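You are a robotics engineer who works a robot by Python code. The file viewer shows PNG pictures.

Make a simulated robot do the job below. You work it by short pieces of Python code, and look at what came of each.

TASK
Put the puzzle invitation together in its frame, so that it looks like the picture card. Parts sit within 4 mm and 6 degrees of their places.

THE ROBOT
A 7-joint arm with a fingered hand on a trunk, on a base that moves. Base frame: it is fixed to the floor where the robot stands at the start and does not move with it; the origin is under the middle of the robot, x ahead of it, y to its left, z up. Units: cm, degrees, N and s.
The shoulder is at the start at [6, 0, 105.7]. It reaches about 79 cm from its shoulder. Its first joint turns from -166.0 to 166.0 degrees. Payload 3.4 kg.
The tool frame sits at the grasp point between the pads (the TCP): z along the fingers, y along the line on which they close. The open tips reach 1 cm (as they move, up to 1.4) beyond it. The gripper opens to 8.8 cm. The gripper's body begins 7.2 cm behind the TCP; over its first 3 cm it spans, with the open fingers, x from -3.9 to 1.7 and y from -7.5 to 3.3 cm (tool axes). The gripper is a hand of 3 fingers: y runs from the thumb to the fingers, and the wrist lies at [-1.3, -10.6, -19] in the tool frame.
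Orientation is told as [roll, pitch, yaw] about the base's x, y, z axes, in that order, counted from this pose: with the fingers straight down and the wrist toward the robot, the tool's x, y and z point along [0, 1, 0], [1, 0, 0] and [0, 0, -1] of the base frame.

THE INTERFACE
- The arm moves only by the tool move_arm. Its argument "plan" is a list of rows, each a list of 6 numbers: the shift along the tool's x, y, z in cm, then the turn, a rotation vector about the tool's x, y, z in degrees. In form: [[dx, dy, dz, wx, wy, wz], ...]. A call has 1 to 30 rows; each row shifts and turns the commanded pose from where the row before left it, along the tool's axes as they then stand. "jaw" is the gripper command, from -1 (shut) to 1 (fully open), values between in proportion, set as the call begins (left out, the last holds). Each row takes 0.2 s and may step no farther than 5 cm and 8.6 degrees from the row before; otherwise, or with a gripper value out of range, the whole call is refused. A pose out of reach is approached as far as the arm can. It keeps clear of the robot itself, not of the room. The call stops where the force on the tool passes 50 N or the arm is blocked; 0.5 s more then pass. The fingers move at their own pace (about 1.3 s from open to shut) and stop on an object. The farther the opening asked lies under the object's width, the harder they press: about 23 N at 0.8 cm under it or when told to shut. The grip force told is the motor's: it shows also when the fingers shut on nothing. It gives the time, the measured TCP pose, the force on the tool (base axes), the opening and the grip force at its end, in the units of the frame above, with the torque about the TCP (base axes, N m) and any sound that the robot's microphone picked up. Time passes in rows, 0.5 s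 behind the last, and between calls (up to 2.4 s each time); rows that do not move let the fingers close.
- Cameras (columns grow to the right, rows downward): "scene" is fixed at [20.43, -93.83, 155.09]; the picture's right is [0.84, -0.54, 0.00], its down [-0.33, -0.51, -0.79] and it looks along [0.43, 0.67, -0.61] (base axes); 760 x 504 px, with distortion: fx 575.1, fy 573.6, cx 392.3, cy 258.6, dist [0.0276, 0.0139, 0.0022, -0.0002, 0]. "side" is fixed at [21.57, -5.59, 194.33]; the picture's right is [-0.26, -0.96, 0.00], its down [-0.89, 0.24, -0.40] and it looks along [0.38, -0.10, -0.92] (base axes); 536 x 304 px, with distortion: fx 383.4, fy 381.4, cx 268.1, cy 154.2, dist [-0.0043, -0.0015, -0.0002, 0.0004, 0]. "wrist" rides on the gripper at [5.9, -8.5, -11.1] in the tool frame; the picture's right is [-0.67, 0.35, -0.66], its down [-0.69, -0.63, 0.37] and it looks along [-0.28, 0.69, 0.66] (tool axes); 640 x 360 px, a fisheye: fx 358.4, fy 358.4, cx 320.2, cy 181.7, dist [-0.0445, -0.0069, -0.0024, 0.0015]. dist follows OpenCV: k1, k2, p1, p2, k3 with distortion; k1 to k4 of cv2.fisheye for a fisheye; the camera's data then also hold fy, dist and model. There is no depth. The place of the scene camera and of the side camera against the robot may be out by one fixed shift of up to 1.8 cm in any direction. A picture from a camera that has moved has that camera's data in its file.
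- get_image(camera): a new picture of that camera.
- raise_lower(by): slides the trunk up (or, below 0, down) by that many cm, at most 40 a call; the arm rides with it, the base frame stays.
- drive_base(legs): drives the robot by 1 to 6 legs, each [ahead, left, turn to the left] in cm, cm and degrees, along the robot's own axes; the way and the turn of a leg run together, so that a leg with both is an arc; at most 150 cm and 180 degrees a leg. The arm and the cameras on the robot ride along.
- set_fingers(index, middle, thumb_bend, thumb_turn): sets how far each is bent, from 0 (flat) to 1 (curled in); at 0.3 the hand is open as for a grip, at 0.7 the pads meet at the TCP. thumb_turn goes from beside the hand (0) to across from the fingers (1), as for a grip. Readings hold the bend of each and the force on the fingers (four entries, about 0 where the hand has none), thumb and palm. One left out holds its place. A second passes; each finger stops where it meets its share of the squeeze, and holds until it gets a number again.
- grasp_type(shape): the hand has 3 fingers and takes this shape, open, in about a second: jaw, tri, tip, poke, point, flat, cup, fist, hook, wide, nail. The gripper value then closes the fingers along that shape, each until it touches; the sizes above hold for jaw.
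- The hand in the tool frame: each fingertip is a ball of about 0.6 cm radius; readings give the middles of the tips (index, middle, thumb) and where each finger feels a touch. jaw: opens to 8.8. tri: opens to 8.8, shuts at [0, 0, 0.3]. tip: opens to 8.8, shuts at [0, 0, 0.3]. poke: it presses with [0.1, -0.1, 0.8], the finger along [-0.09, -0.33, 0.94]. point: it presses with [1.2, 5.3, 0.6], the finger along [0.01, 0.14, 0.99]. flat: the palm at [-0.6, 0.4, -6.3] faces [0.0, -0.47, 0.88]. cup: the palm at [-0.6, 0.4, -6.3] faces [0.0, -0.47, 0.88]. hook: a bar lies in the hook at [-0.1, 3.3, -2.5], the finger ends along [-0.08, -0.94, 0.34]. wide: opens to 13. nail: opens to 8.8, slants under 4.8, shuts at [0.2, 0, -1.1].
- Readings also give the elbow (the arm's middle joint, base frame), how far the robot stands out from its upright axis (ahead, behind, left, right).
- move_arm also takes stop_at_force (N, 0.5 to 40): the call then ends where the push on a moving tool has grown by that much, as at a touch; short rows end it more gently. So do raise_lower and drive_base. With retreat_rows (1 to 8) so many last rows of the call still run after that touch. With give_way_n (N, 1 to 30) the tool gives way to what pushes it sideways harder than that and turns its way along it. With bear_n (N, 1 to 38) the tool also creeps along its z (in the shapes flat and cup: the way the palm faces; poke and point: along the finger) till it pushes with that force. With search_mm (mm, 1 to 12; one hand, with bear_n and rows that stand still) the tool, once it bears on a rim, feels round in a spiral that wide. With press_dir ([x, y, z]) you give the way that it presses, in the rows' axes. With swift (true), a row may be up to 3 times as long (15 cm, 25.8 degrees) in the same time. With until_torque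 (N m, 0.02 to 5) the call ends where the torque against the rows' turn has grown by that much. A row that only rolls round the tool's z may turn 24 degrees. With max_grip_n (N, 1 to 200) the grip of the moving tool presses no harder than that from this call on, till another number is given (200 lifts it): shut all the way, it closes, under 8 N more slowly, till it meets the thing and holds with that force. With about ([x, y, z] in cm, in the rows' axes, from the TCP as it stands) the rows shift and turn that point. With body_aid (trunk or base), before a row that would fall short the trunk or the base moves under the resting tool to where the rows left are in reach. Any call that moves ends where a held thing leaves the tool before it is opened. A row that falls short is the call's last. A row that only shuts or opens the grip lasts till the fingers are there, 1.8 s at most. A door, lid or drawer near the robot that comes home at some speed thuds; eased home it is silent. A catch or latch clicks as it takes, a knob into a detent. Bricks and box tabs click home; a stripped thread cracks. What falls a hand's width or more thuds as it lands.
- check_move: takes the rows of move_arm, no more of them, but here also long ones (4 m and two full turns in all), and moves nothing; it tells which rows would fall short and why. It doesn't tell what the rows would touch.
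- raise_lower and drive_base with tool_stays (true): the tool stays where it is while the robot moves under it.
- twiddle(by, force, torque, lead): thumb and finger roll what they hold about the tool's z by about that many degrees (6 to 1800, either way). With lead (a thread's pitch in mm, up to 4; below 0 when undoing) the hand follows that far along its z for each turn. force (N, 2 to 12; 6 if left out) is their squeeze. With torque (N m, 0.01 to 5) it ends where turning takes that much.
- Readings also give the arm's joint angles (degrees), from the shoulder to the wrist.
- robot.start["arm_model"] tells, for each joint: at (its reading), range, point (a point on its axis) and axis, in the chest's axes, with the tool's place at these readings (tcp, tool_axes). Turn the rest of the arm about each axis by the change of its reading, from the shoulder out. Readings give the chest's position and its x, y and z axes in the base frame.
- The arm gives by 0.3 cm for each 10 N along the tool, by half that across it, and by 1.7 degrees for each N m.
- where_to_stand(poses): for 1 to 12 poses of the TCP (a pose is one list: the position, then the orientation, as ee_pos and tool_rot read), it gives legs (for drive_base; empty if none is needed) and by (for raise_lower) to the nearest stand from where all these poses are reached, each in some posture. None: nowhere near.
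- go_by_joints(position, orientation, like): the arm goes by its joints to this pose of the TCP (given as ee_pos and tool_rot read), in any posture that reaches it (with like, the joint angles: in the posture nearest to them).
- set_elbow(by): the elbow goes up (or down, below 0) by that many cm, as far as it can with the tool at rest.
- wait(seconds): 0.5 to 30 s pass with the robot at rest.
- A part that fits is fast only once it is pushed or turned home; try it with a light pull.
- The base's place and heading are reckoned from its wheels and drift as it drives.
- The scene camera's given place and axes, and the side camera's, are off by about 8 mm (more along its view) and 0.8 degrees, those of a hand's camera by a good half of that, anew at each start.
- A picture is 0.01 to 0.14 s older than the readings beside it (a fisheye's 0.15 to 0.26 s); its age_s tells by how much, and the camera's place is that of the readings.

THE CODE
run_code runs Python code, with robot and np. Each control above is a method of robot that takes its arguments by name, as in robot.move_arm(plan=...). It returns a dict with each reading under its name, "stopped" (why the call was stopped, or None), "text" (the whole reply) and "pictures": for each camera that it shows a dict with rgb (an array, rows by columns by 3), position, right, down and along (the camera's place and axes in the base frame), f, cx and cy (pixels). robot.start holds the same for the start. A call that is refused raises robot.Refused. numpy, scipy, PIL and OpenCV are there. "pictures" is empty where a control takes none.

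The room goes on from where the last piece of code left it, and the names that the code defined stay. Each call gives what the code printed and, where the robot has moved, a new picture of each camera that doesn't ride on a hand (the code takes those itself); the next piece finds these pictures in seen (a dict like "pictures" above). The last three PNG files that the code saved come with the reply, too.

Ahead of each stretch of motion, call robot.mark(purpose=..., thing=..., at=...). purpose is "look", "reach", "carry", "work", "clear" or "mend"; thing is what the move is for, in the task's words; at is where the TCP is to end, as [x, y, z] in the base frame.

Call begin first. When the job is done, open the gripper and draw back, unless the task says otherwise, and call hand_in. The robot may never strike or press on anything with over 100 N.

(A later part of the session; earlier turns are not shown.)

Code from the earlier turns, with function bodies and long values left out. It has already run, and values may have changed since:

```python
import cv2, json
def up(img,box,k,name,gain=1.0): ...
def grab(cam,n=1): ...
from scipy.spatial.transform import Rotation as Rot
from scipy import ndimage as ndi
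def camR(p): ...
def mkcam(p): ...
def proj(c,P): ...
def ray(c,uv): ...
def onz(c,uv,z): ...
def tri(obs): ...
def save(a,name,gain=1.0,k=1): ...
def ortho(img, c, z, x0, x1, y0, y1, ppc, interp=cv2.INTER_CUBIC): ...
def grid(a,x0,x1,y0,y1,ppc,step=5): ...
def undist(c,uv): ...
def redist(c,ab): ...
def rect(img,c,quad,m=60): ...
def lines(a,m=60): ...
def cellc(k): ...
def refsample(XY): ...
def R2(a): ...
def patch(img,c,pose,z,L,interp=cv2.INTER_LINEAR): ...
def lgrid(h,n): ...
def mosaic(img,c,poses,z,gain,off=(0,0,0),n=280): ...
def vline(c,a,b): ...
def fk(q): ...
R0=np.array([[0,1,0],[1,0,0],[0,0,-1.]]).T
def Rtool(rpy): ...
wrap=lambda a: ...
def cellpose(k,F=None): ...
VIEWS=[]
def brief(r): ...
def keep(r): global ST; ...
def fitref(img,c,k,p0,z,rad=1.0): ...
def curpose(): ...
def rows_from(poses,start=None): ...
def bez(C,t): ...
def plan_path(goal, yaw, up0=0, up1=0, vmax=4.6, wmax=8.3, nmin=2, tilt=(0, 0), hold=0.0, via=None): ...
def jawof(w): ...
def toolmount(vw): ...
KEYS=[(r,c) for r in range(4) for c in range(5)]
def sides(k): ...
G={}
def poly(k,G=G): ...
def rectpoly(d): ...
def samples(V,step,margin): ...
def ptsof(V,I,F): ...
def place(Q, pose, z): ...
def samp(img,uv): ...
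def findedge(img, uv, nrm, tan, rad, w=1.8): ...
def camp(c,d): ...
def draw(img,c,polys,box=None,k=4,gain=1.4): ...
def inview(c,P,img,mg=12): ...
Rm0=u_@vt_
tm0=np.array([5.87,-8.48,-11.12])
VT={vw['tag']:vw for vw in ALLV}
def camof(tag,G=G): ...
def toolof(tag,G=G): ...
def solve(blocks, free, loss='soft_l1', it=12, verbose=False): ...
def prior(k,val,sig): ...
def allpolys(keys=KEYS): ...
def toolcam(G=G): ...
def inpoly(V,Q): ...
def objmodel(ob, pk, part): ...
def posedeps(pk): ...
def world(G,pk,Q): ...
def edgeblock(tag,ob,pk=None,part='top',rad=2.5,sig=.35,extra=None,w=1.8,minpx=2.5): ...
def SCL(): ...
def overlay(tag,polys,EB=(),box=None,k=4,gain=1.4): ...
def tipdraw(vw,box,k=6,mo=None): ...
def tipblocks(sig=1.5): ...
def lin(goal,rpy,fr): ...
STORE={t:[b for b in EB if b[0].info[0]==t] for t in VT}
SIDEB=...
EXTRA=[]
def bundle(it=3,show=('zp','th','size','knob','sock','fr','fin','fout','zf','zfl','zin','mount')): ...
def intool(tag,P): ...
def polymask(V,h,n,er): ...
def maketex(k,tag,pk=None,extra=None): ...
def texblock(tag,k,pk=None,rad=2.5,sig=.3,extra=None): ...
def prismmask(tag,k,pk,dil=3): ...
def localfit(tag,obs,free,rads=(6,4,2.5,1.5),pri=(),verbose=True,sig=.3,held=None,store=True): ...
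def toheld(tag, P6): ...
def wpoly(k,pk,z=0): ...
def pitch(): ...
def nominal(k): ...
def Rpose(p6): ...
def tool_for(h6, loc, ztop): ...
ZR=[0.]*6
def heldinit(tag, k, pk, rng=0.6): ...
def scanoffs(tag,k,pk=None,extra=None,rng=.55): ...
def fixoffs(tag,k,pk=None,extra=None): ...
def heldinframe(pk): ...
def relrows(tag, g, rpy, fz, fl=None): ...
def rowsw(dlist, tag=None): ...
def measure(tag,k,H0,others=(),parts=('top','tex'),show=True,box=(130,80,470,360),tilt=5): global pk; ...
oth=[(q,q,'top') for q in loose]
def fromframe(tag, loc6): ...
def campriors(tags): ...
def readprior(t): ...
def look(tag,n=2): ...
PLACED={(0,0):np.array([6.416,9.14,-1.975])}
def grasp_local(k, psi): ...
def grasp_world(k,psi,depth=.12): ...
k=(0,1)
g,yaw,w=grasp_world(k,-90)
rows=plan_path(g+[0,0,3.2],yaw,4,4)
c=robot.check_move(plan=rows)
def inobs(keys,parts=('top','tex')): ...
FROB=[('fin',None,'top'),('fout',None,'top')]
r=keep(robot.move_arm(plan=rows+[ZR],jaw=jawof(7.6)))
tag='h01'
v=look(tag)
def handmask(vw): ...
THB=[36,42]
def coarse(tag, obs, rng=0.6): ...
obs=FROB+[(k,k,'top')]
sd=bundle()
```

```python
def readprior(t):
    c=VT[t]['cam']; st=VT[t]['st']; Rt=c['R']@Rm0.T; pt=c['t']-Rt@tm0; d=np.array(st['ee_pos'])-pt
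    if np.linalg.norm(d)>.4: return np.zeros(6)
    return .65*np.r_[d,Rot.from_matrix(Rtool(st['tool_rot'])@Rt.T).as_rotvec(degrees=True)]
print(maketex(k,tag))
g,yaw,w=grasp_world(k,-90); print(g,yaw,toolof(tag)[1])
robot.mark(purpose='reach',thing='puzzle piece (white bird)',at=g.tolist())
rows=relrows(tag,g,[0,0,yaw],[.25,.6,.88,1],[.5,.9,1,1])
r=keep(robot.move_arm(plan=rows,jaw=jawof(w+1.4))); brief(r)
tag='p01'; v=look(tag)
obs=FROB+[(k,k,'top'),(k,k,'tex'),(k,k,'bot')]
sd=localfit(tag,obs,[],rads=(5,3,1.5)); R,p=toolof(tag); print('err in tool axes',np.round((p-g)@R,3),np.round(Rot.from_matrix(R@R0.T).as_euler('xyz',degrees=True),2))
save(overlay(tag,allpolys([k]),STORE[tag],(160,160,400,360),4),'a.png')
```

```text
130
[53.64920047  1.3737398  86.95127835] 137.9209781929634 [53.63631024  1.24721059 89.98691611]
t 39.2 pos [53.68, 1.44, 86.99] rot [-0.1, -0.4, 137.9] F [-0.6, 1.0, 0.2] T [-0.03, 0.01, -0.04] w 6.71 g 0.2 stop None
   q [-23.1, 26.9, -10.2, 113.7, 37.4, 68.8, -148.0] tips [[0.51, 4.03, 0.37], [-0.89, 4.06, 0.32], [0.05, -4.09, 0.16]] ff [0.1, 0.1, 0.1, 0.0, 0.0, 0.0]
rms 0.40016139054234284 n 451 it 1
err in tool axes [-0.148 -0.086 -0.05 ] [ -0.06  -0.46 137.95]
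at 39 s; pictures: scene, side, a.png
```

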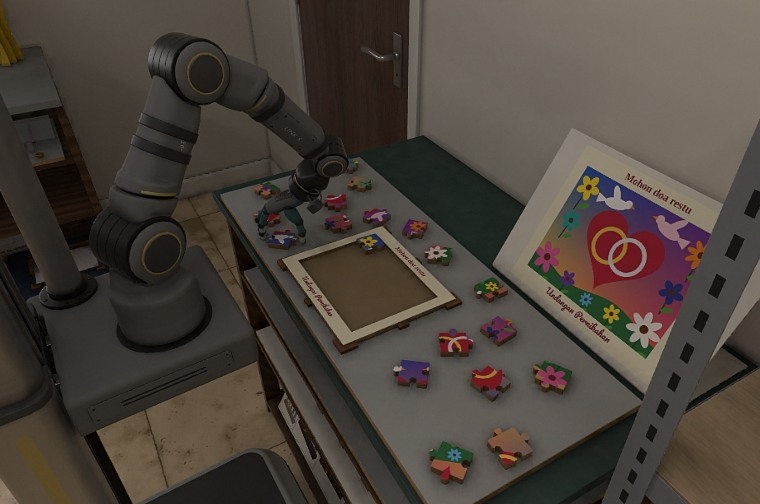

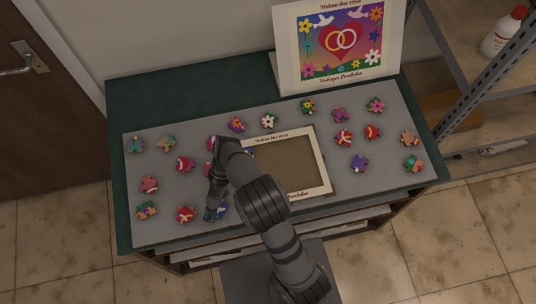

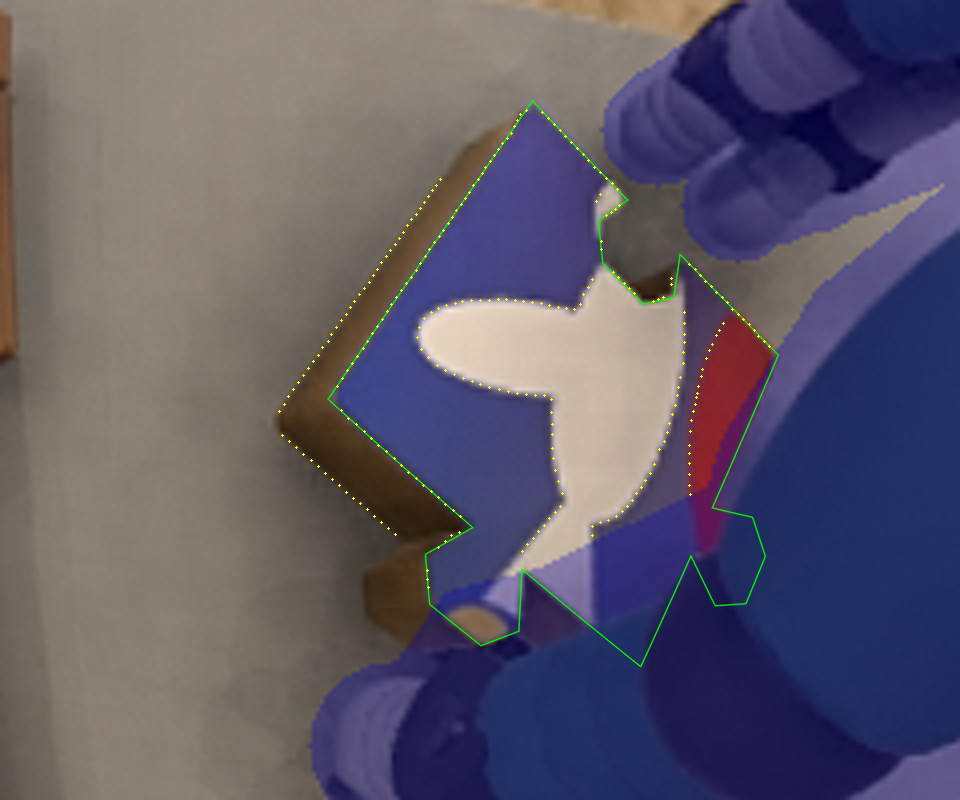

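```python
print(maketex(k,tag))
e=(g-p)@R
r=keep(robot.move_arm(plan=[[float(e[0]),float(e[1]),float(e[2]),0,0,0]]+[ZR]*5,jaw=-1,max_grip_n=9)); brief(r); print(r.get('touch'))
THB=[22,24]
tag='g01'; v=look(tag); pk=('held',tag); G[pk]=toheld(tag,np.r_[G[k],G['zp']])
sd=localfit(tag,FROB+[(k,pk,'top'),(k,pk,'tex'),(k,pk,'bot')],[pk],held=(k,pk),pri=[prior(pk,G[pk],[.5,.5,5,.5,5,5])])
R,p=toolof(tag); print('err in tool axes',np.round((p-g)@R,3)); print(np.round(G[pk],3),np.round(sd[pk],3),np.round(heldinframe(pk),3))
save(np.hstack([overlay(tag,[(wpoly(k,pk),(0,255,0))],STORE[tag],(200,160,400,360),4),tipdraw(v,(200,160,400,360),4)]),'a.png')
```

```text
105
t 40.8 pos [53.5, 1.29, 87.17] rot [-0.1, -0.4, 137.9] F [0.0, 0.2, 1.2] T [-0.01, -0.05, 0.02] w 5.06 g 9.3 stop None
   q [-25.3, 26.7, -12.6, 114.2, 38.4, 69.2, -148.7] tips [[0.58, 3.23, 0.47], [-1.01, 3.11, 0.31], [-0.03, -3.1, 0.36]] ff [5.5, 3.1, 0.0, 0.1, 8.5, 0.0]
[[0.68, 2.89, 0.36], [-0.93, 2.8, 0.43], [0.02, -2.73, 0.35]]
rms 0.33533865915047134 n 425 it 2
err in tool axes [ 0.071  0.054 -0.112]
[ 0.504 -0.16  88.213 -0.211  0.312 -0.252] [0.007 0.004 0.061 0.01  0.101 0.112] [  -8.954   20.408 -131.831   86.856   -0.006   -0.031]
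at 41 s; pictures: scene, side, a.png
```

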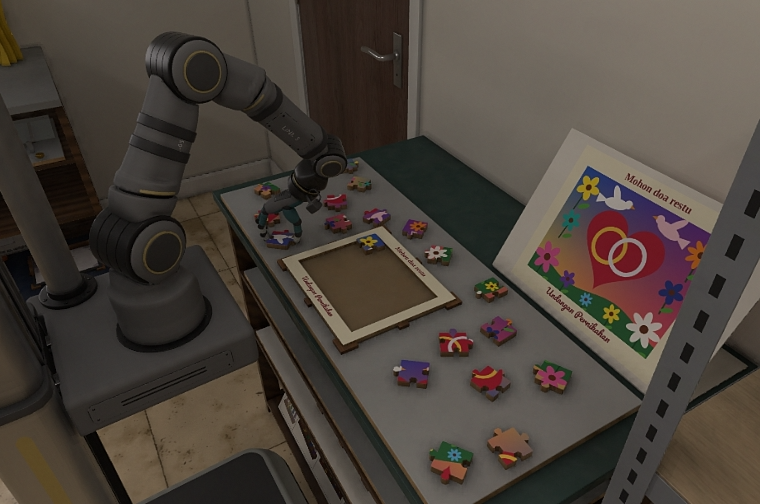

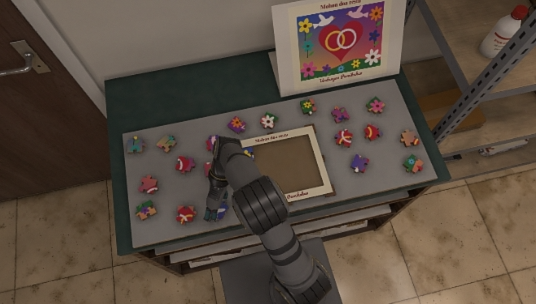

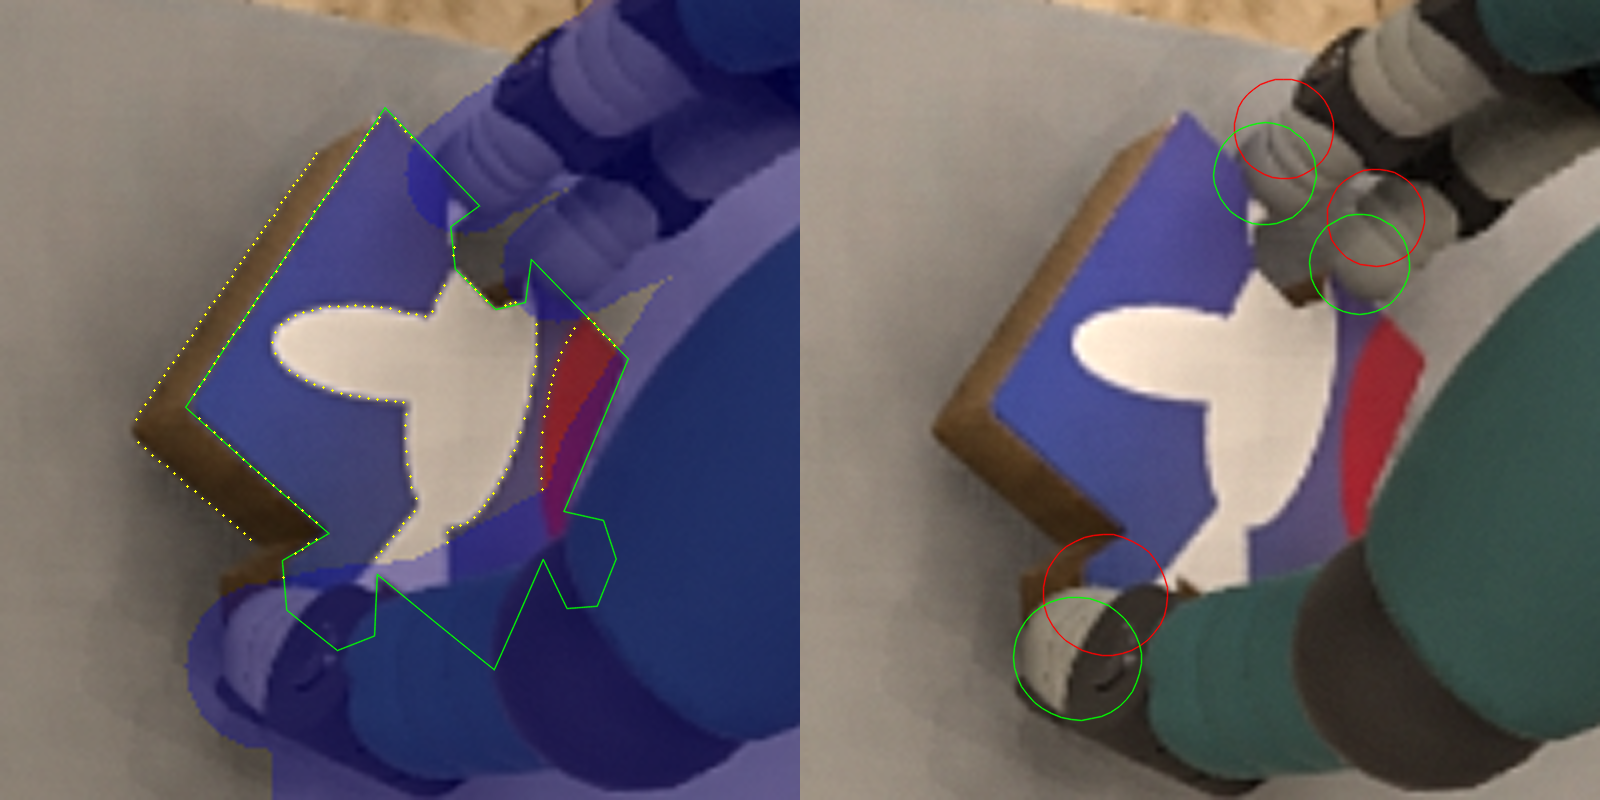

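```python
def compose(a,d): return np.r_[a[:2]+R2(a[2])@np.array(d[:2]),a[2]+(d[2] if len(d)>2 else 0)]
tag='left00'; localfit(tag,FROB+oth+inobs([(0,0)]),[('in',(0,0))],store=False,rads=(3,1.5)); print(G['in',(0,0)])
H=G['held','g01'].copy()
loc=compose(G['in',(0,0)],[0,-pitch()[1]]); zt=G['zin'][0]+G['th'][0]+.5
g,rpy=tool_for(H,loc,zt); print(loc,g,rpy)
for yw,wm in((rpy[2]+360,8.3),(rpy[2],8.5)):
    rows=plan_path(g,yw,7,5,tilt=rpy[:2],wmax=wm); print(len(rows),np.abs(np.array(rows))[:,3:].max(),robot.check_move(plan=rows)['text'])
```

```text
rms 0.5729977521832648 n 903 it 2
[ 6.0845613   9.11335141 -3.12537264]
[ 5.83445116  4.53276501 -3.12537264] [ 67.69057092 -14.08956775  89.21792916] [ -0.26119892  -0.30380632 -93.40732434]
18 7.929958195428555 would fall short: row 13, 14, 15, 16, 17, 18 (row 13: joint 6, 7 at its end (1 is at the shoulder); short by 1.4 cm and 8.0 degrees; another posture of the arm reaches the last pose; with body_aid the robot looks for a place from which the rows are in reach)
fingertips at the last pose, as now bent (base frame): [[68.1, -17.2, 88.8], [66.6, -17.1, 88.9], [68.0, -10.9, 88.9]]
29 8.215948811136668 every row is in reach
fingertips at the last pose, as now bent (base frame): [[68.1, -17.2, 88.8], [66.6, -17.1, 88.9], [67.9, -10.9, 88.9]]
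at 41 s; pictures: scene, side
```

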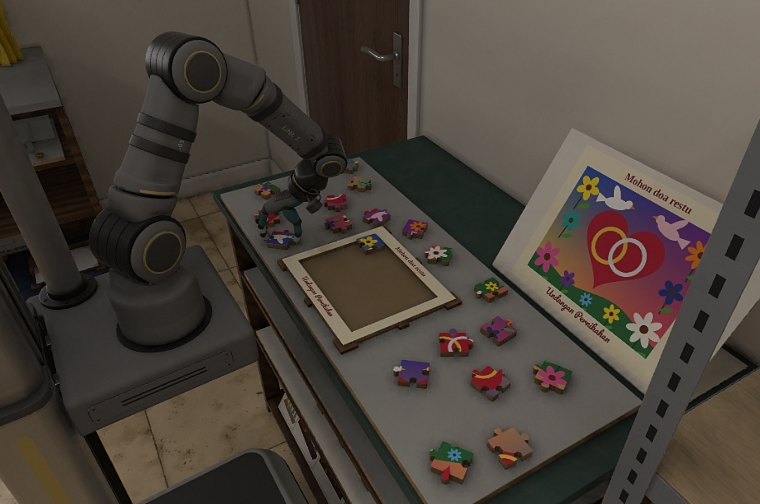

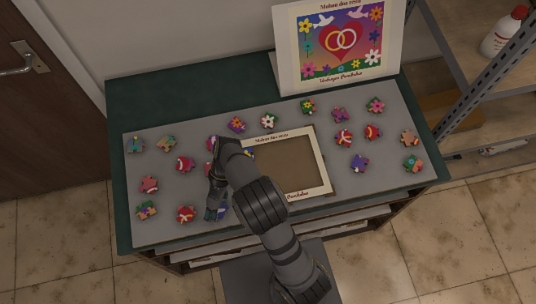

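```python
robot.mark(purpose='carry',thing='puzzle piece (white bird)',at=g.tolist())
r=keep(robot.move_arm(plan=rows+[ZR])); brief(r)
LOOSE=[q for q in KEYS if q not in[(0,0),(0,1)]]; INFR=[(0,0)]
SEEN={(0,2),(1,2),(1,4),(3,3),(2,4),(0,3),(0,4),(1,3)}
def visible(tag,k_,pk_,maxd=32):
    c=camof(tag); P=wpoly(k_,pk_); uv=proj(c,P); iu=np.clip(uv.round().astype(int),0,[639,359])
    return np.linalg.norm(P.mean(0)-c['t'])<maxd and ((uv>8).all(1)&(uv<[632,352]).all(1)&(VT[tag]['hm'][iu[:,1],iu[:,0]]==0)&((P-c['t'])@c['R'][:,2]>0)).mean()>.3
def survey(tag,k=None,H0=None,free_in=True,show=True,rads=(5,3,2,1.5),box=(100,100,420,360),zoom=4,n=2,pri_in=(.15,.15,2)):
    global pk
    if tag not in VT: look(tag,n)
    lo=[q for q in LOOSE if q in SEEN and q!=k and visible(tag,q,q)]; ins=[q for q in INFR if visible(tag,q,('in',q),45)]
    base=FROB+[(q,q,'top') for q in lo]; held=None; free=[]; pri=[]
    if k is not None:
        pk=('held',tag); G[pk]=np.array(H0,float); held=(k,pk)
    localfit(tag,base+inobs(ins),[],rads=(7,4),held=held,verbose=False)
    obs=base+inobs(ins)
    if k is not None: obs+=[(k,pk,'top'),(k,pk,'tex')]; free+=[pk]; pri+=[prior(pk,G[pk],[.4,.4,4,.4,4,4])]
    old={q:G['in',q].copy() for q in ins}
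    if free_in: free+=[('in',q) for q in ins]; pri+=[prior(('in',q),G['in',q],pri_in) for q in ins]
    sd=localfit(tag,obs,free,rads=rads,held=held,pri=pri,store=False,verbose=False)
    B=[b for b in(edgeblock(tag,ob,p_,pt,rad=1.5,extra=prismmask(tag,*held) if held else None) for ob,p_,pt in base) if b]
    STORE[tag]=B
    print(tag,'cam',np.round(G['cam',tag]-readprior(tag),2),'sd',np.round(sd['cam',tag][:3],3),'loose',lo)
    for q in ins:
        if free_in and sd['in',q][:2].max()<.03: print('  in',q,np.round(G['in',q]-nominal(q),3),'moved',np.round(G['in',q]-old[q],2),'sd',np.round(sd['in',q],3))
    if k is not None: print('  held',np.round(G[pk],2),'sd',np.round(sd[pk][[0,1,2,3]],3),'frame',np.round(heldinframe(pk)-np.r_[nominal(k),G['zin'],0,0],3))
    if show: save(overlay(tag,([(wpoly(k,pk),(0,255,0))] if k is not None else [])+[(wpoly(q,('in',q)),(0,255,255)) for q in ins]+[(place(rectpoly(G['fin']),G['fr'],G['zf'][0]),(255,0,0))],(),box,zoom),'a.png')
    return sd
sd=survey('c01',k,H,box=(0,60,440,360),zoom=3)
loc=compose(G['in',(0,0)],[0,-pitch()[1]]); print('err',np.round(heldinframe(pk)[:3]-loc,3))
```

```text
t 41.8 pos [53.99, 0.95, 88.64] rot [0.0, 0.0, 131.2] F [-0.4, -0.1, -0.9] T [0.0, 0.03, 0.04] w 2.29 g 0.0 stop stopped in row 3: the held thing left the tool; the commanded pose is now the measured one
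   q [-23.9, 23.1, -13.1, 115.9, 39.7, 68.7, -144.2] tips [[0.47, 1.71, 0.36], [-0.9, 1.97, 0.33], [0.07, -1.51, 0.27]] ff [0.1, 0.0, 0.1, 0.0, 0.1, 0.1]
c01 cam [ 0.03 -0.01 -0.02  0.1  -0.13 -0.02] sd [0.01  0.006 0.023] loose []
  held [ 0.39  0.11 93.5  -0.94  2.02  2.24] sd [0.028 0.015 0.283 0.046] frame [ -15.136   15.171 -133.155    0.39     2.018    2.442]
err [ -14.394   15.225 -130.029]
at 42 s; pictures: scene, side, a.png
```

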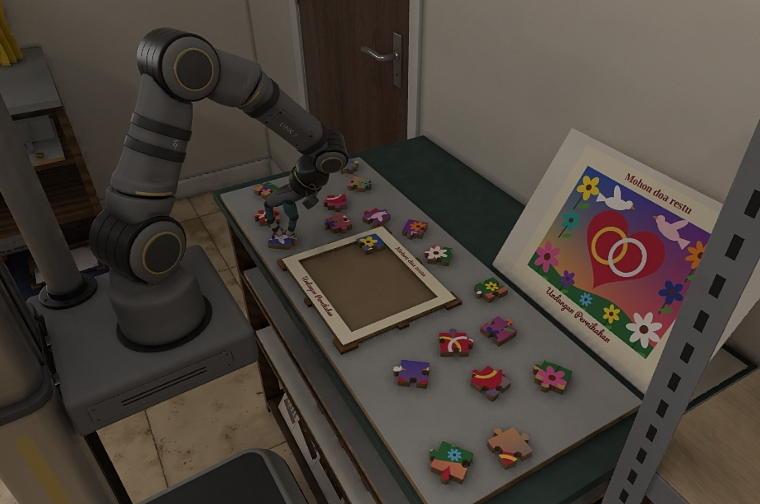

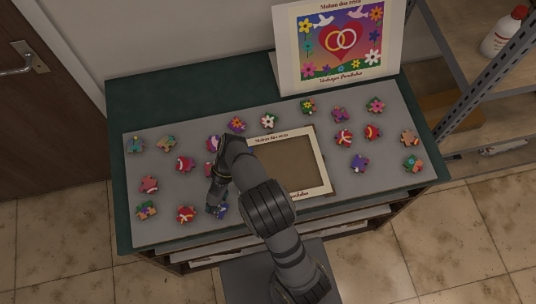

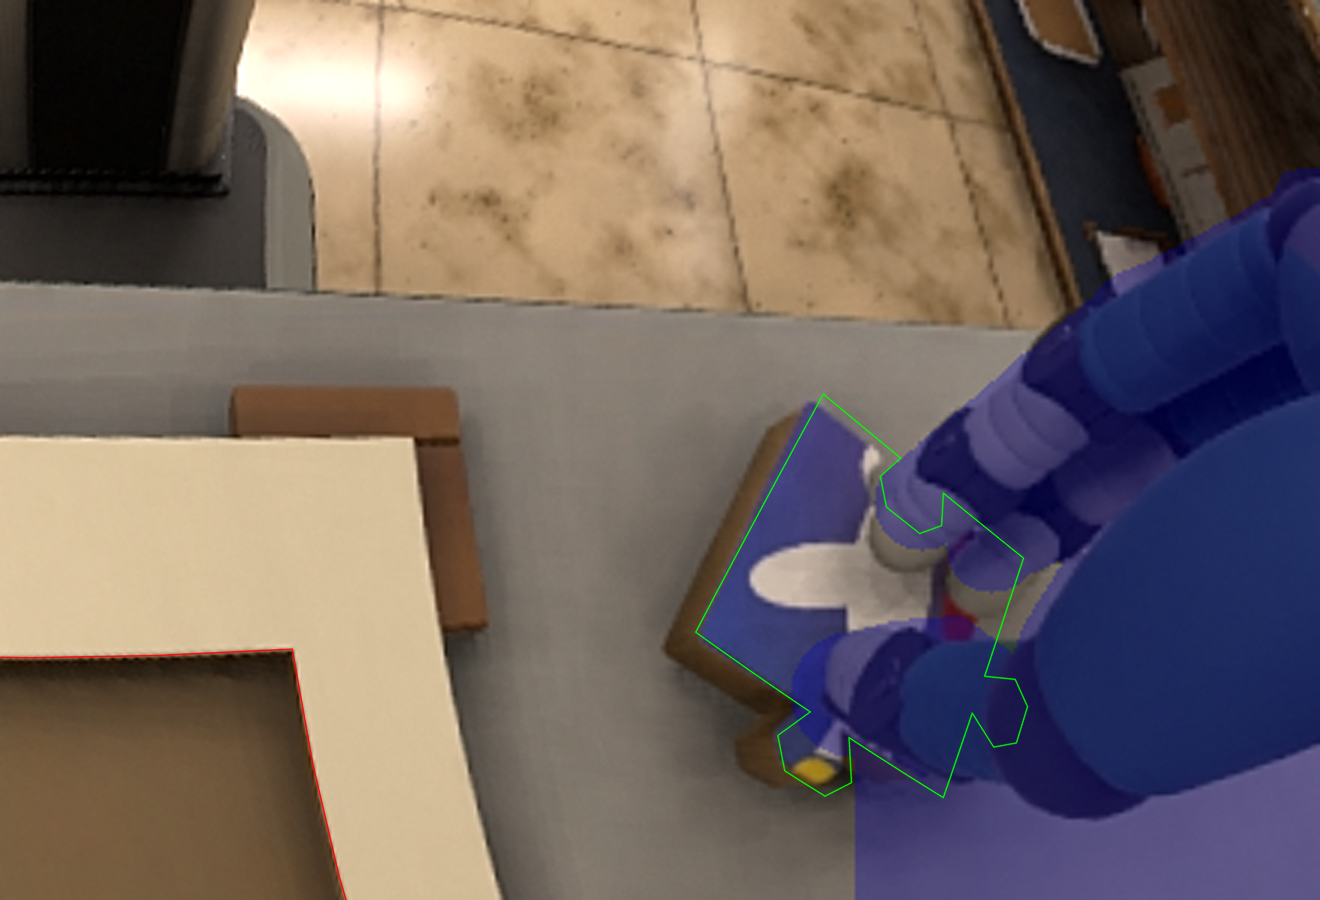

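```python
print(G[k]); p0=G[k].copy()
tag='c01b'; ST['fingertips']=[[.5,.6,.3],[-.9,.6,.3],[0,-.7,.3]]; v=look(tag)
localfit(tag,FROB,[],rads=(5,3))
sd=localfit(tag,FROB+[(k,k,'top'),(k,k,'tex'),(k,k,'bot')],[k],rads=(9,6,4,2,1.5),pri=[prior(k,G[k],[.5,.5,5])],store=False); print(G[k],G[k]-p0,sd[k])
save(np.hstack([overlay(tag,allpolys([k]),(),(200,160,400,360),4),cv2.resize(np.clip(v['img'][160:360,200:400]*1.4,0,255).astype(np.uint8),None,fx=4,fy=4,interpolation=cv2.INTER_CUBIC)]),'a.png')
save(seen['scene']['rgb'][180:265,245:325],'b.png',2.0,10)
```

```text
[  53.47610419    1.70521175 -134.10947248]
rms 0.16968743330269415 n 176 it 1
rms 0.3515827854082556 n 383 it 1
[  53.4701044     1.63392378 -131.90386832] [-0.00599979 -0.07128797  2.20560416] [0.00939735 0.00569063 0.0840142 ]
at 42 s; pictures: a.png, b.png
```

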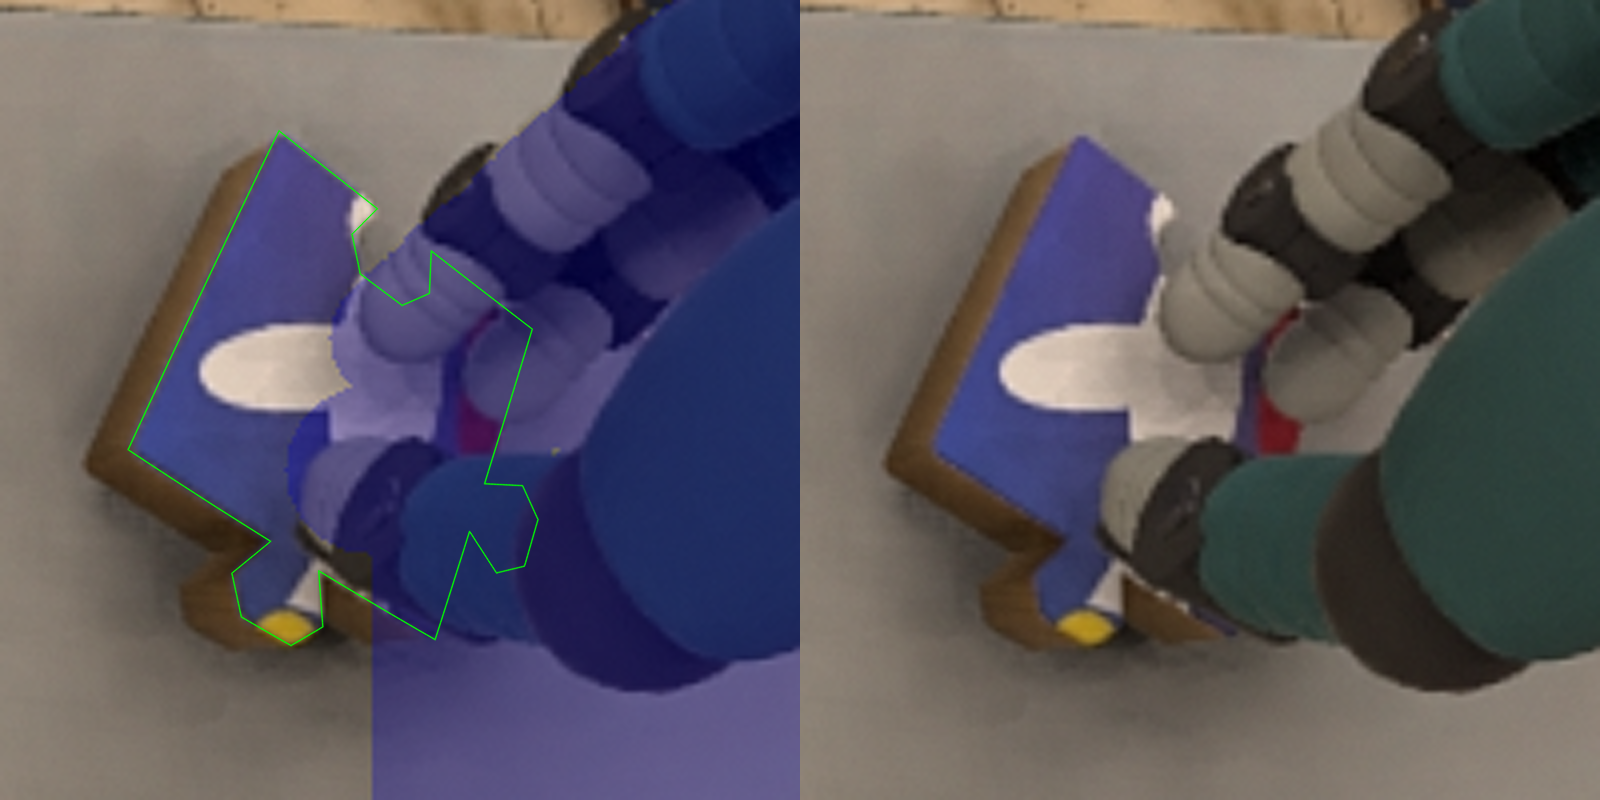

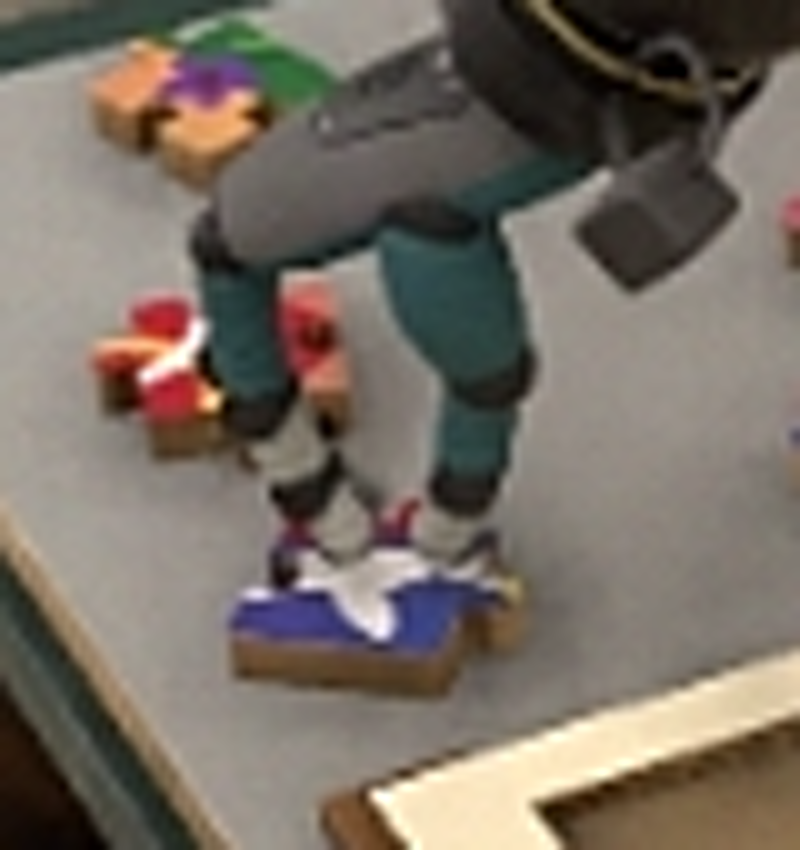

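```python
for t in('hold00b','hold00c','hold00e'):
    VT[t]['hm']=handmask(VT[t]); localfit(t,FROB+oth,[],rads=(8,5,3,1.5),store=False,verbose=False)
    R,p=toolof(t); tc=VT[t]['st']['touch']; print(t,np.round(p+R@tc[1],2),'tip',np.round(p+R@VT[t]['st']['fingertips'][1],2),VT[t]['st']['finger forces'][1])
for t in('grip00','hov00','low00','g01'):
    print(t,np.round(G['held',t],2),VT[t]['st']['fingertips'],VT[t]['st']['touch'])
for t,i in(('floor00',0),): print(np.round(heldinframe(('held',t)),2))
save(np.hstack([tipdraw(VT['rel00'],(260,170,380,350),5),tipdraw(VT['p01'],(230,170,380,350),5)]),'a.png')
```

```text
hold00b [ 70.59 -11.16  87.09] tip [ 70.62 -10.89  87.74] 5.1
hold00c [ 70.56 -11.08  87.1 ] tip [ 70.6  -10.95  87.85] 4.2
hold00e [ 70.49 -11.11  87.13] tip [ 70.52 -11.01  87.7 ] 4.3
grip00 [-0.35  0.05  0.02  0.05  0.13 -0.09] [[0.5, 2.43, 0.33], [-0.88, 2.39, 0.28], [0.03, -2.71, 0.15]] [[0.49, 1.86, 0.32], [-0.95, 1.98, 0.28], [0.03, -2.37, 0.26]]
hov00 [-0.61  0.01  1.04  0.09 -1.94 -0.13] [[0.49, 2.0, 0.32], [-0.92, 2.14, 0.36], [-0.02, -2.13, 0.28]] [[0.51, 1.59, 0.29], [-0.86, 1.68, 0.31], [0.0, -1.84, 0.26]]
low00 [-0.61  0.01  1.17  0.08 -2.01 -0.27] [[0.49, 2.0, 0.32], [-0.92, 2.14, 0.36], [-0.02, -2.13, 0.28]] [[0.42, 1.68, 0.27], [-0.93, 1.74, 0.28], [-0.01, -1.91, 0.2]]
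g01 [ 0.5  -0.16 88.21 -0.21  0.31 -0.25] [[0.58, 3.23, 0.47], [-1.01, 3.11, 0.31], [-0.03, -3.1, 0.36]] [[0.68, 2.89, 0.36], [-0.93, 2.8, 0.43], [0.02, -2.73, 0.35]]
[ 6.44  9.04 -0.24 87.35 -0.04  0.28]
at 42 s; pictures: a.png
```

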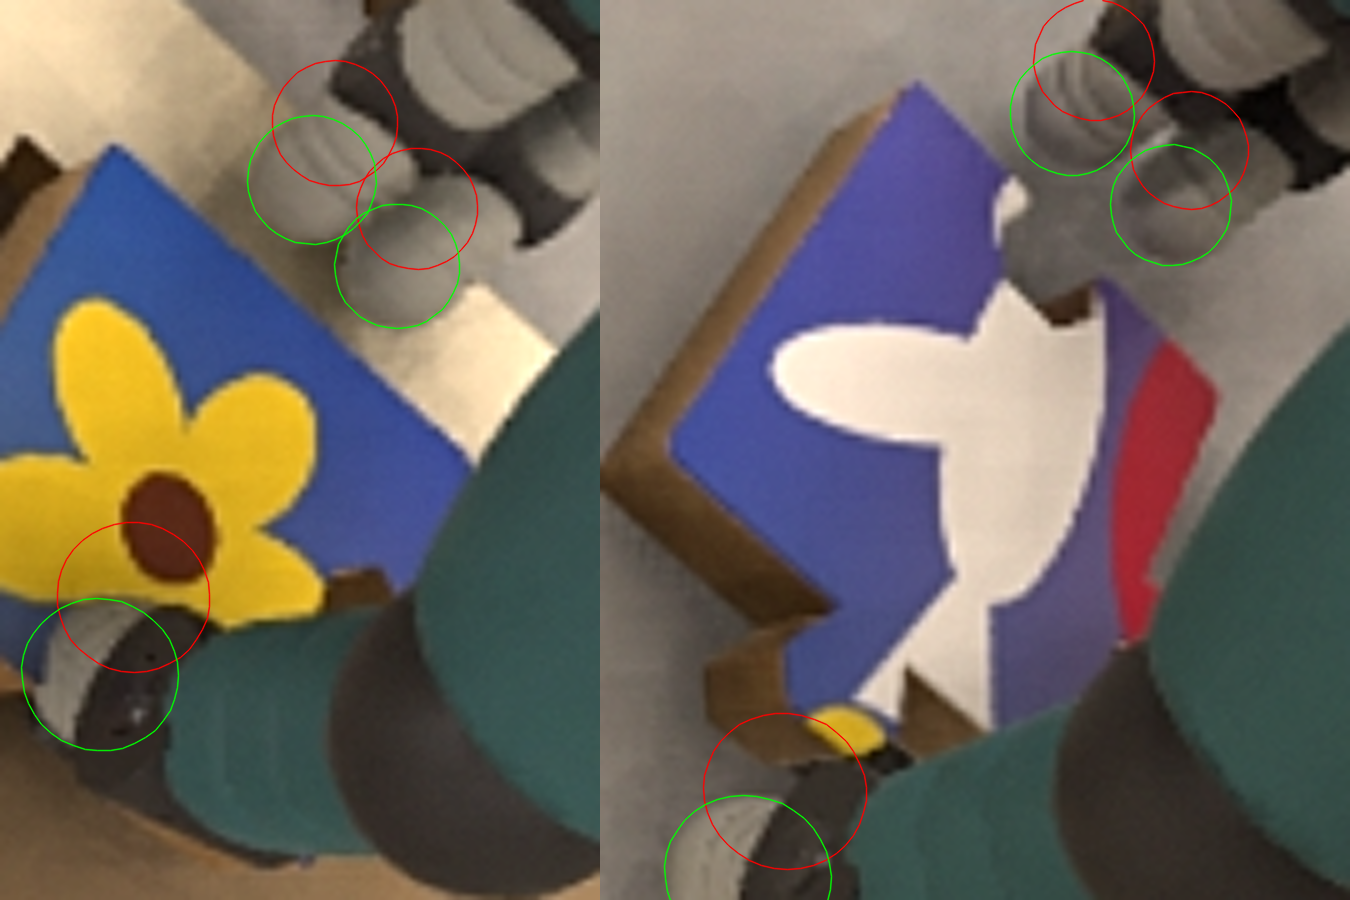

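```python
for t in('hold00b','hold00c','hold00e'):
    localfit(t,FROB+oth,[],rads=(2,1.5),verbose=False)
    EXTRA.append((lambda G,t=t:np.array([((toolof(t,G)[1]+toolof(t,G)[0]@VT[t]['st']['touch'][1])[2]-G['zf'][0]-.56+.03)/.05]),[('cam',t),'zf'],0))
# views of the bird piece before it was nudged keep their own pose
pnew=G[k].copy(); G[k]=p0; STORE['c01']=[]; 
def retire(k):
    # freeze the blocks made so far for a loose piece under an old key
    old=('old',k,len([q for q in G if q[0]=='old'])); G[old]=G[k].copy()
    def wrapb(b):
        fn,deps,rob=b
        if k not in deps: return b
        def f2(G):
            sv=G[k]; G[k]=G[old]
            try: return fn(G)
            finally: G[k]=sv
        if hasattr(fn,'info'): f2.info=fn.info
        return (f2,[old if d==k else d for d in deps],rob)
    for t in STORE: STORE[t]=[wrapb(b) for b in STORE[t]]
    SIDEB[:]=[wrapb(b) for b in SIDEB]
retire(k); G[k]=pnew
localfit('c01b',FROB+[(k,k,'top'),(k,k,'tex'),(k,k,'bot')],[k],rads=(2,1.5))
zrel=G['zin']-G['zf']
sd=bundle(); G['zin']=G['zf']+.565; G['zfl']=G['zin']-G['th']
def grasp_world(k,psi,depth=.25):
    q,a,w=grasp_local(k,psi); p=place(q,G[k],G['zp'][0]-depth+.25); return p,wrap(G[k][2]+a),w
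g,yaw,w=grasp_world(k,-90); print(g,yaw,toolof('c01b')[1])
```

```text
rms 0.35213264945260137 n 380 it 1
rms 0.44685187245191604 n 13332 it 2
zp [86.587] [0.035]
th [1.186] [0.003]
size [4.348 4.539] [0.002 0.002]
knob [0.349 0.635 0.561 0.347 0.945] [0.004 0.004 0.006 0.007 0.001]
sock [0.461 0.643 0.55  0.342 0.945] [0.004 0.003 0.006 0.006 0.001]
fr [ 61.48  -18.892  -2.019] [0.026 0.026 0.06 ]
fin [17.568 22.989] [0.017 0.022]
fout [22.719 26.953] [0.019 0.023]
zf [86.605] [0.034]
mount [-0.062  0.641  0.248 -0.341  0.254 -0.322] [0.026 0.026 0.031 0.04  0.041 0.069]
[53.61036053  1.32041764 86.58704055] 140.20217845391085 [53.94897519  0.93615344 88.63914852]
at 42 s; pictures: none, as the robot has not moved
```

```python
robot.mark(purpose='mend',thing='puzzle piece (white bird)',at=g.tolist())
rows=relrows('c01b',g,[0,0,yaw],[0,0,.02,.1,.25,.5,.8,.95,1],[.1,.3,.5,.7,.85,1,1,1,1])
r=keep(robot.move_arm(plan=rows,jaw=jawof(w+1.3),stop_at_force=5)); brief(r)
tag='p01b'; v=look(tag)
sd=localfit(tag,FROB+[(k,k,'top'),(k,k,'tex'),(k,k,'bot')],[],rads=(5,3,1.5)); R,p=toolof(tag); e=(g-p)@R; print('to go in tool axes',np.round(e,3))
r=keep(robot.move_arm(plan=[[float(e[0])*.8,float(e[1])*.8,float(e[2]),0,0,0]]+[ZR]*4,jaw=-1,max_grip_n=9)); brief(r); print(r.get('touch'))
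tag='g01b'; v=look(tag); pk=('held',tag); G[pk]=toheld(tag,np.r_[G[k],G['zp']])
sd=localfit(tag,FROB+[(k,pk,'top'),(k,pk,'tex'),(k,pk,'bot')],[pk],held=(k,pk),pri=[prior(pk,G[pk],[.5,.5,5,.5,5,5])])
R,p=toolof(tag); print('err in tool axes',np.round((p-g)@R,3)); print(np.round(G[pk],3),np.round(heldinframe(pk),3))
save(np.hstack([overlay(tag,[(wpoly(k,pk),(0,255,0))],STORE[tag],(200,160,400,360),3),tipdraw(v,(200,160,400,360),3)]),'a.png')
```

```text
t 44.9 pos [53.52, 1.34, 86.68] rot [0.0, 0.0, 139.8] F [0.4, 0.1, 0.9] T [-0.02, -0.01, -0.05] w 6.88 g 0.0 stop None
   q [-24.2, 27.6, -11.0, 113.4, 36.9, 68.9, -149.2] tips [[0.5, 3.93, 0.32], [-1.05, 4.03, 0.42], [-0.05, -4.11, 0.29]] ff [0.0, 0.0, 0.0, 0.0, 0.0, 0.0]
rms 0.37302808516518776 n 463 it 1
to go in tool axes [-0.078 -0.041  0.149]
t 46.4 pos [53.68, 1.46, 86.59] rot [0.0, 0.1, 139.8] F [0.3, -0.1, -0.4] T [-0.01, 0.01, 0.05] w 5.02 g 9.2 stop None
   q [-24.3, 27.8, -10.9, 113.4, 37.0, 68.6, -149.3] tips [[0.53, 2.87, 0.27], [-1.04, 2.89, 0.33], [-0.01, -3.54, 0.27]] ff [5.2, 2.2, 0.0, 0.0, 7.5, 0.1]
[[0.47, 2.48, 0.28], [-1.02, 2.35, 0.26], [0.02, -3.0, 0.29]]
rms 0.3041222358484964 n 413 it 1
err in tool axes [-0.033  0.045  0.055]
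[ 0.02  -0.107 88.821  0.121 -0.232  0.067] [  -8.541   20.073 -129.318   86.653   -0.125    0.21 ]
at 46 s; pictures: scene, side, a.png
```

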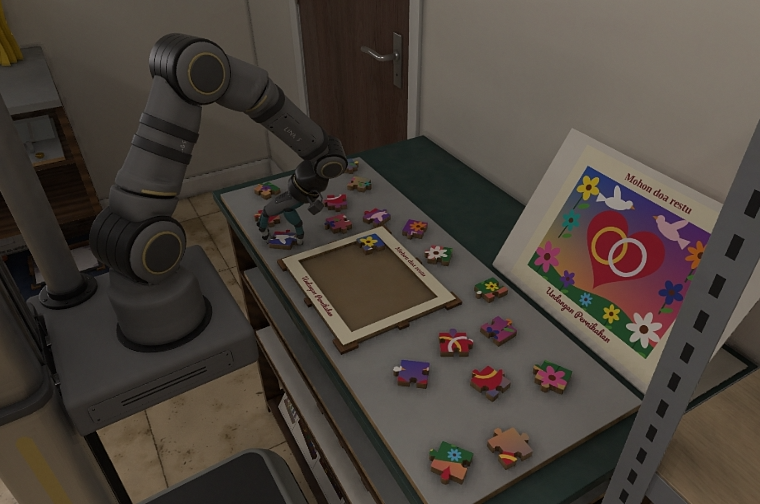

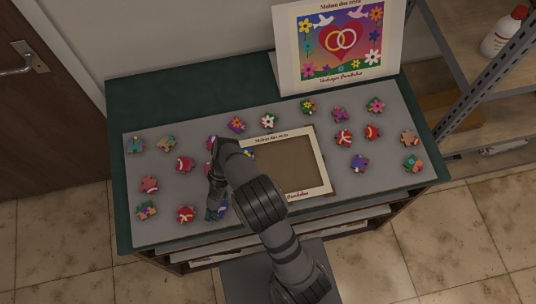

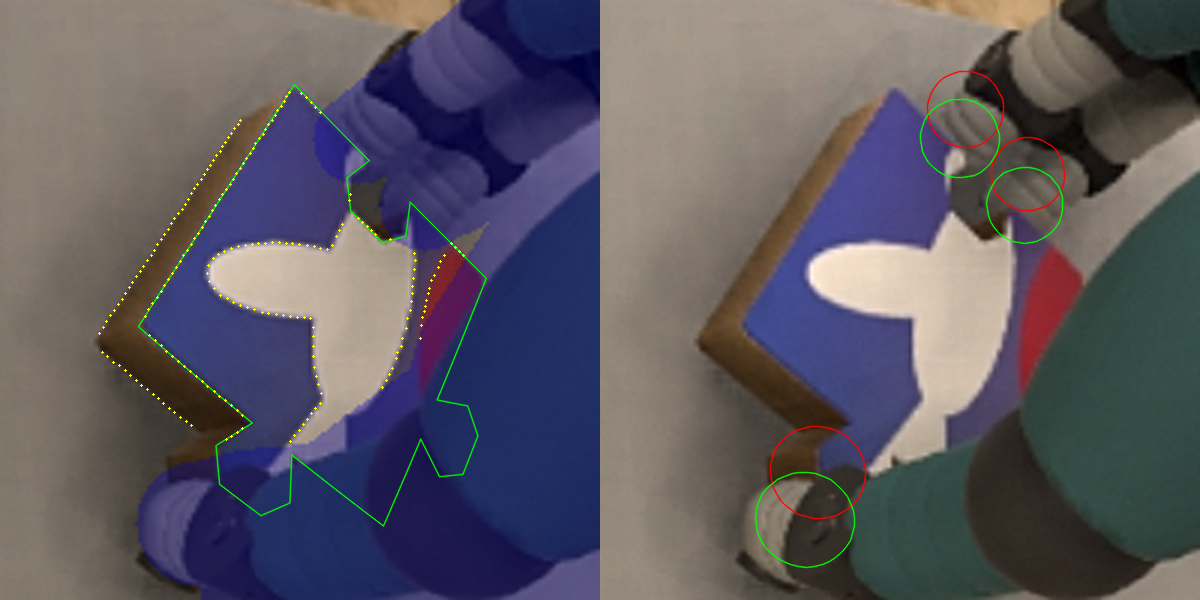

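```python
H=G['held','g01b'].copy()
loc=compose(G['in',(0,0)],[0,-pitch()[1]]); zt=G['zin'][0]+G['th'][0]+.5
g,rpy=tool_for(H,loc,zt); print(loc,g,rpy)
rows=plan_path(g,rpy[2],7,5,tilt=rpy[:2],wmax=8.55); print(len(rows),np.linalg.norm(np.array(rows)[:,3:],axis=1).max())
robot.mark(purpose='carry',thing='puzzle piece (white bird)',at=g.tolist())
r=keep(robot.move_arm(plan=(rows+[ZR])[:30])); brief(r); print(r.get('touch'))
if not r['stopped']:
    sd=survey('c01c',k,H,box=(0,60,440,360),zoom=3)
    loc=compose(G['in',(0,0)],[0,-pitch()[1]]); print('err',np.round(heldinframe(pk)[:3]-loc,3))
```

```text
[ 5.83441683  4.53213639 -3.12537264] [ 67.57855883 -14.55565673  88.73490904] [  0.07144321   0.23062173 -93.96441866]
29 8.303192719566896
t 53.2 pos [67.54, -14.57, 88.62] rot [-0.1, 0.4, -93.6] F [-0.3, 0.2, -0.3] T [-0.01, 0.01, -0.01] w 4.88 g 8.8 stop None
   q [10.3, 34.7, 29.0, 101.3, -53.0, 73.7, 137.7] tips [[0.65, 2.66, 0.29], [-0.94, 2.83, 0.47], [-0.05, -3.47, 0.25]] ff [5.7, 3.0, 0.0, 0.0, 8.5, 0.0]
[[0.62, 2.4, 0.32], [-1.05, 2.37, 0.37], [-0.11, -3.1, 0.15]]
c01c cam [-0.05 -0.23  0.02 -0.2   0.02 -0.09] sd [0.003 0.003 0.01 ] loose [(0, 4)]
  held [ 0.07 -0.19 91.43  0.11  0.14 -1.07] sd [0.012 0.008 0.073 0.016] frame [-0.93  -0.336 -0.213  1.644  0.401 -0.978]
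err [-0.189 -0.281  2.912]
at 53 s; pictures: scene, side, a.png
```

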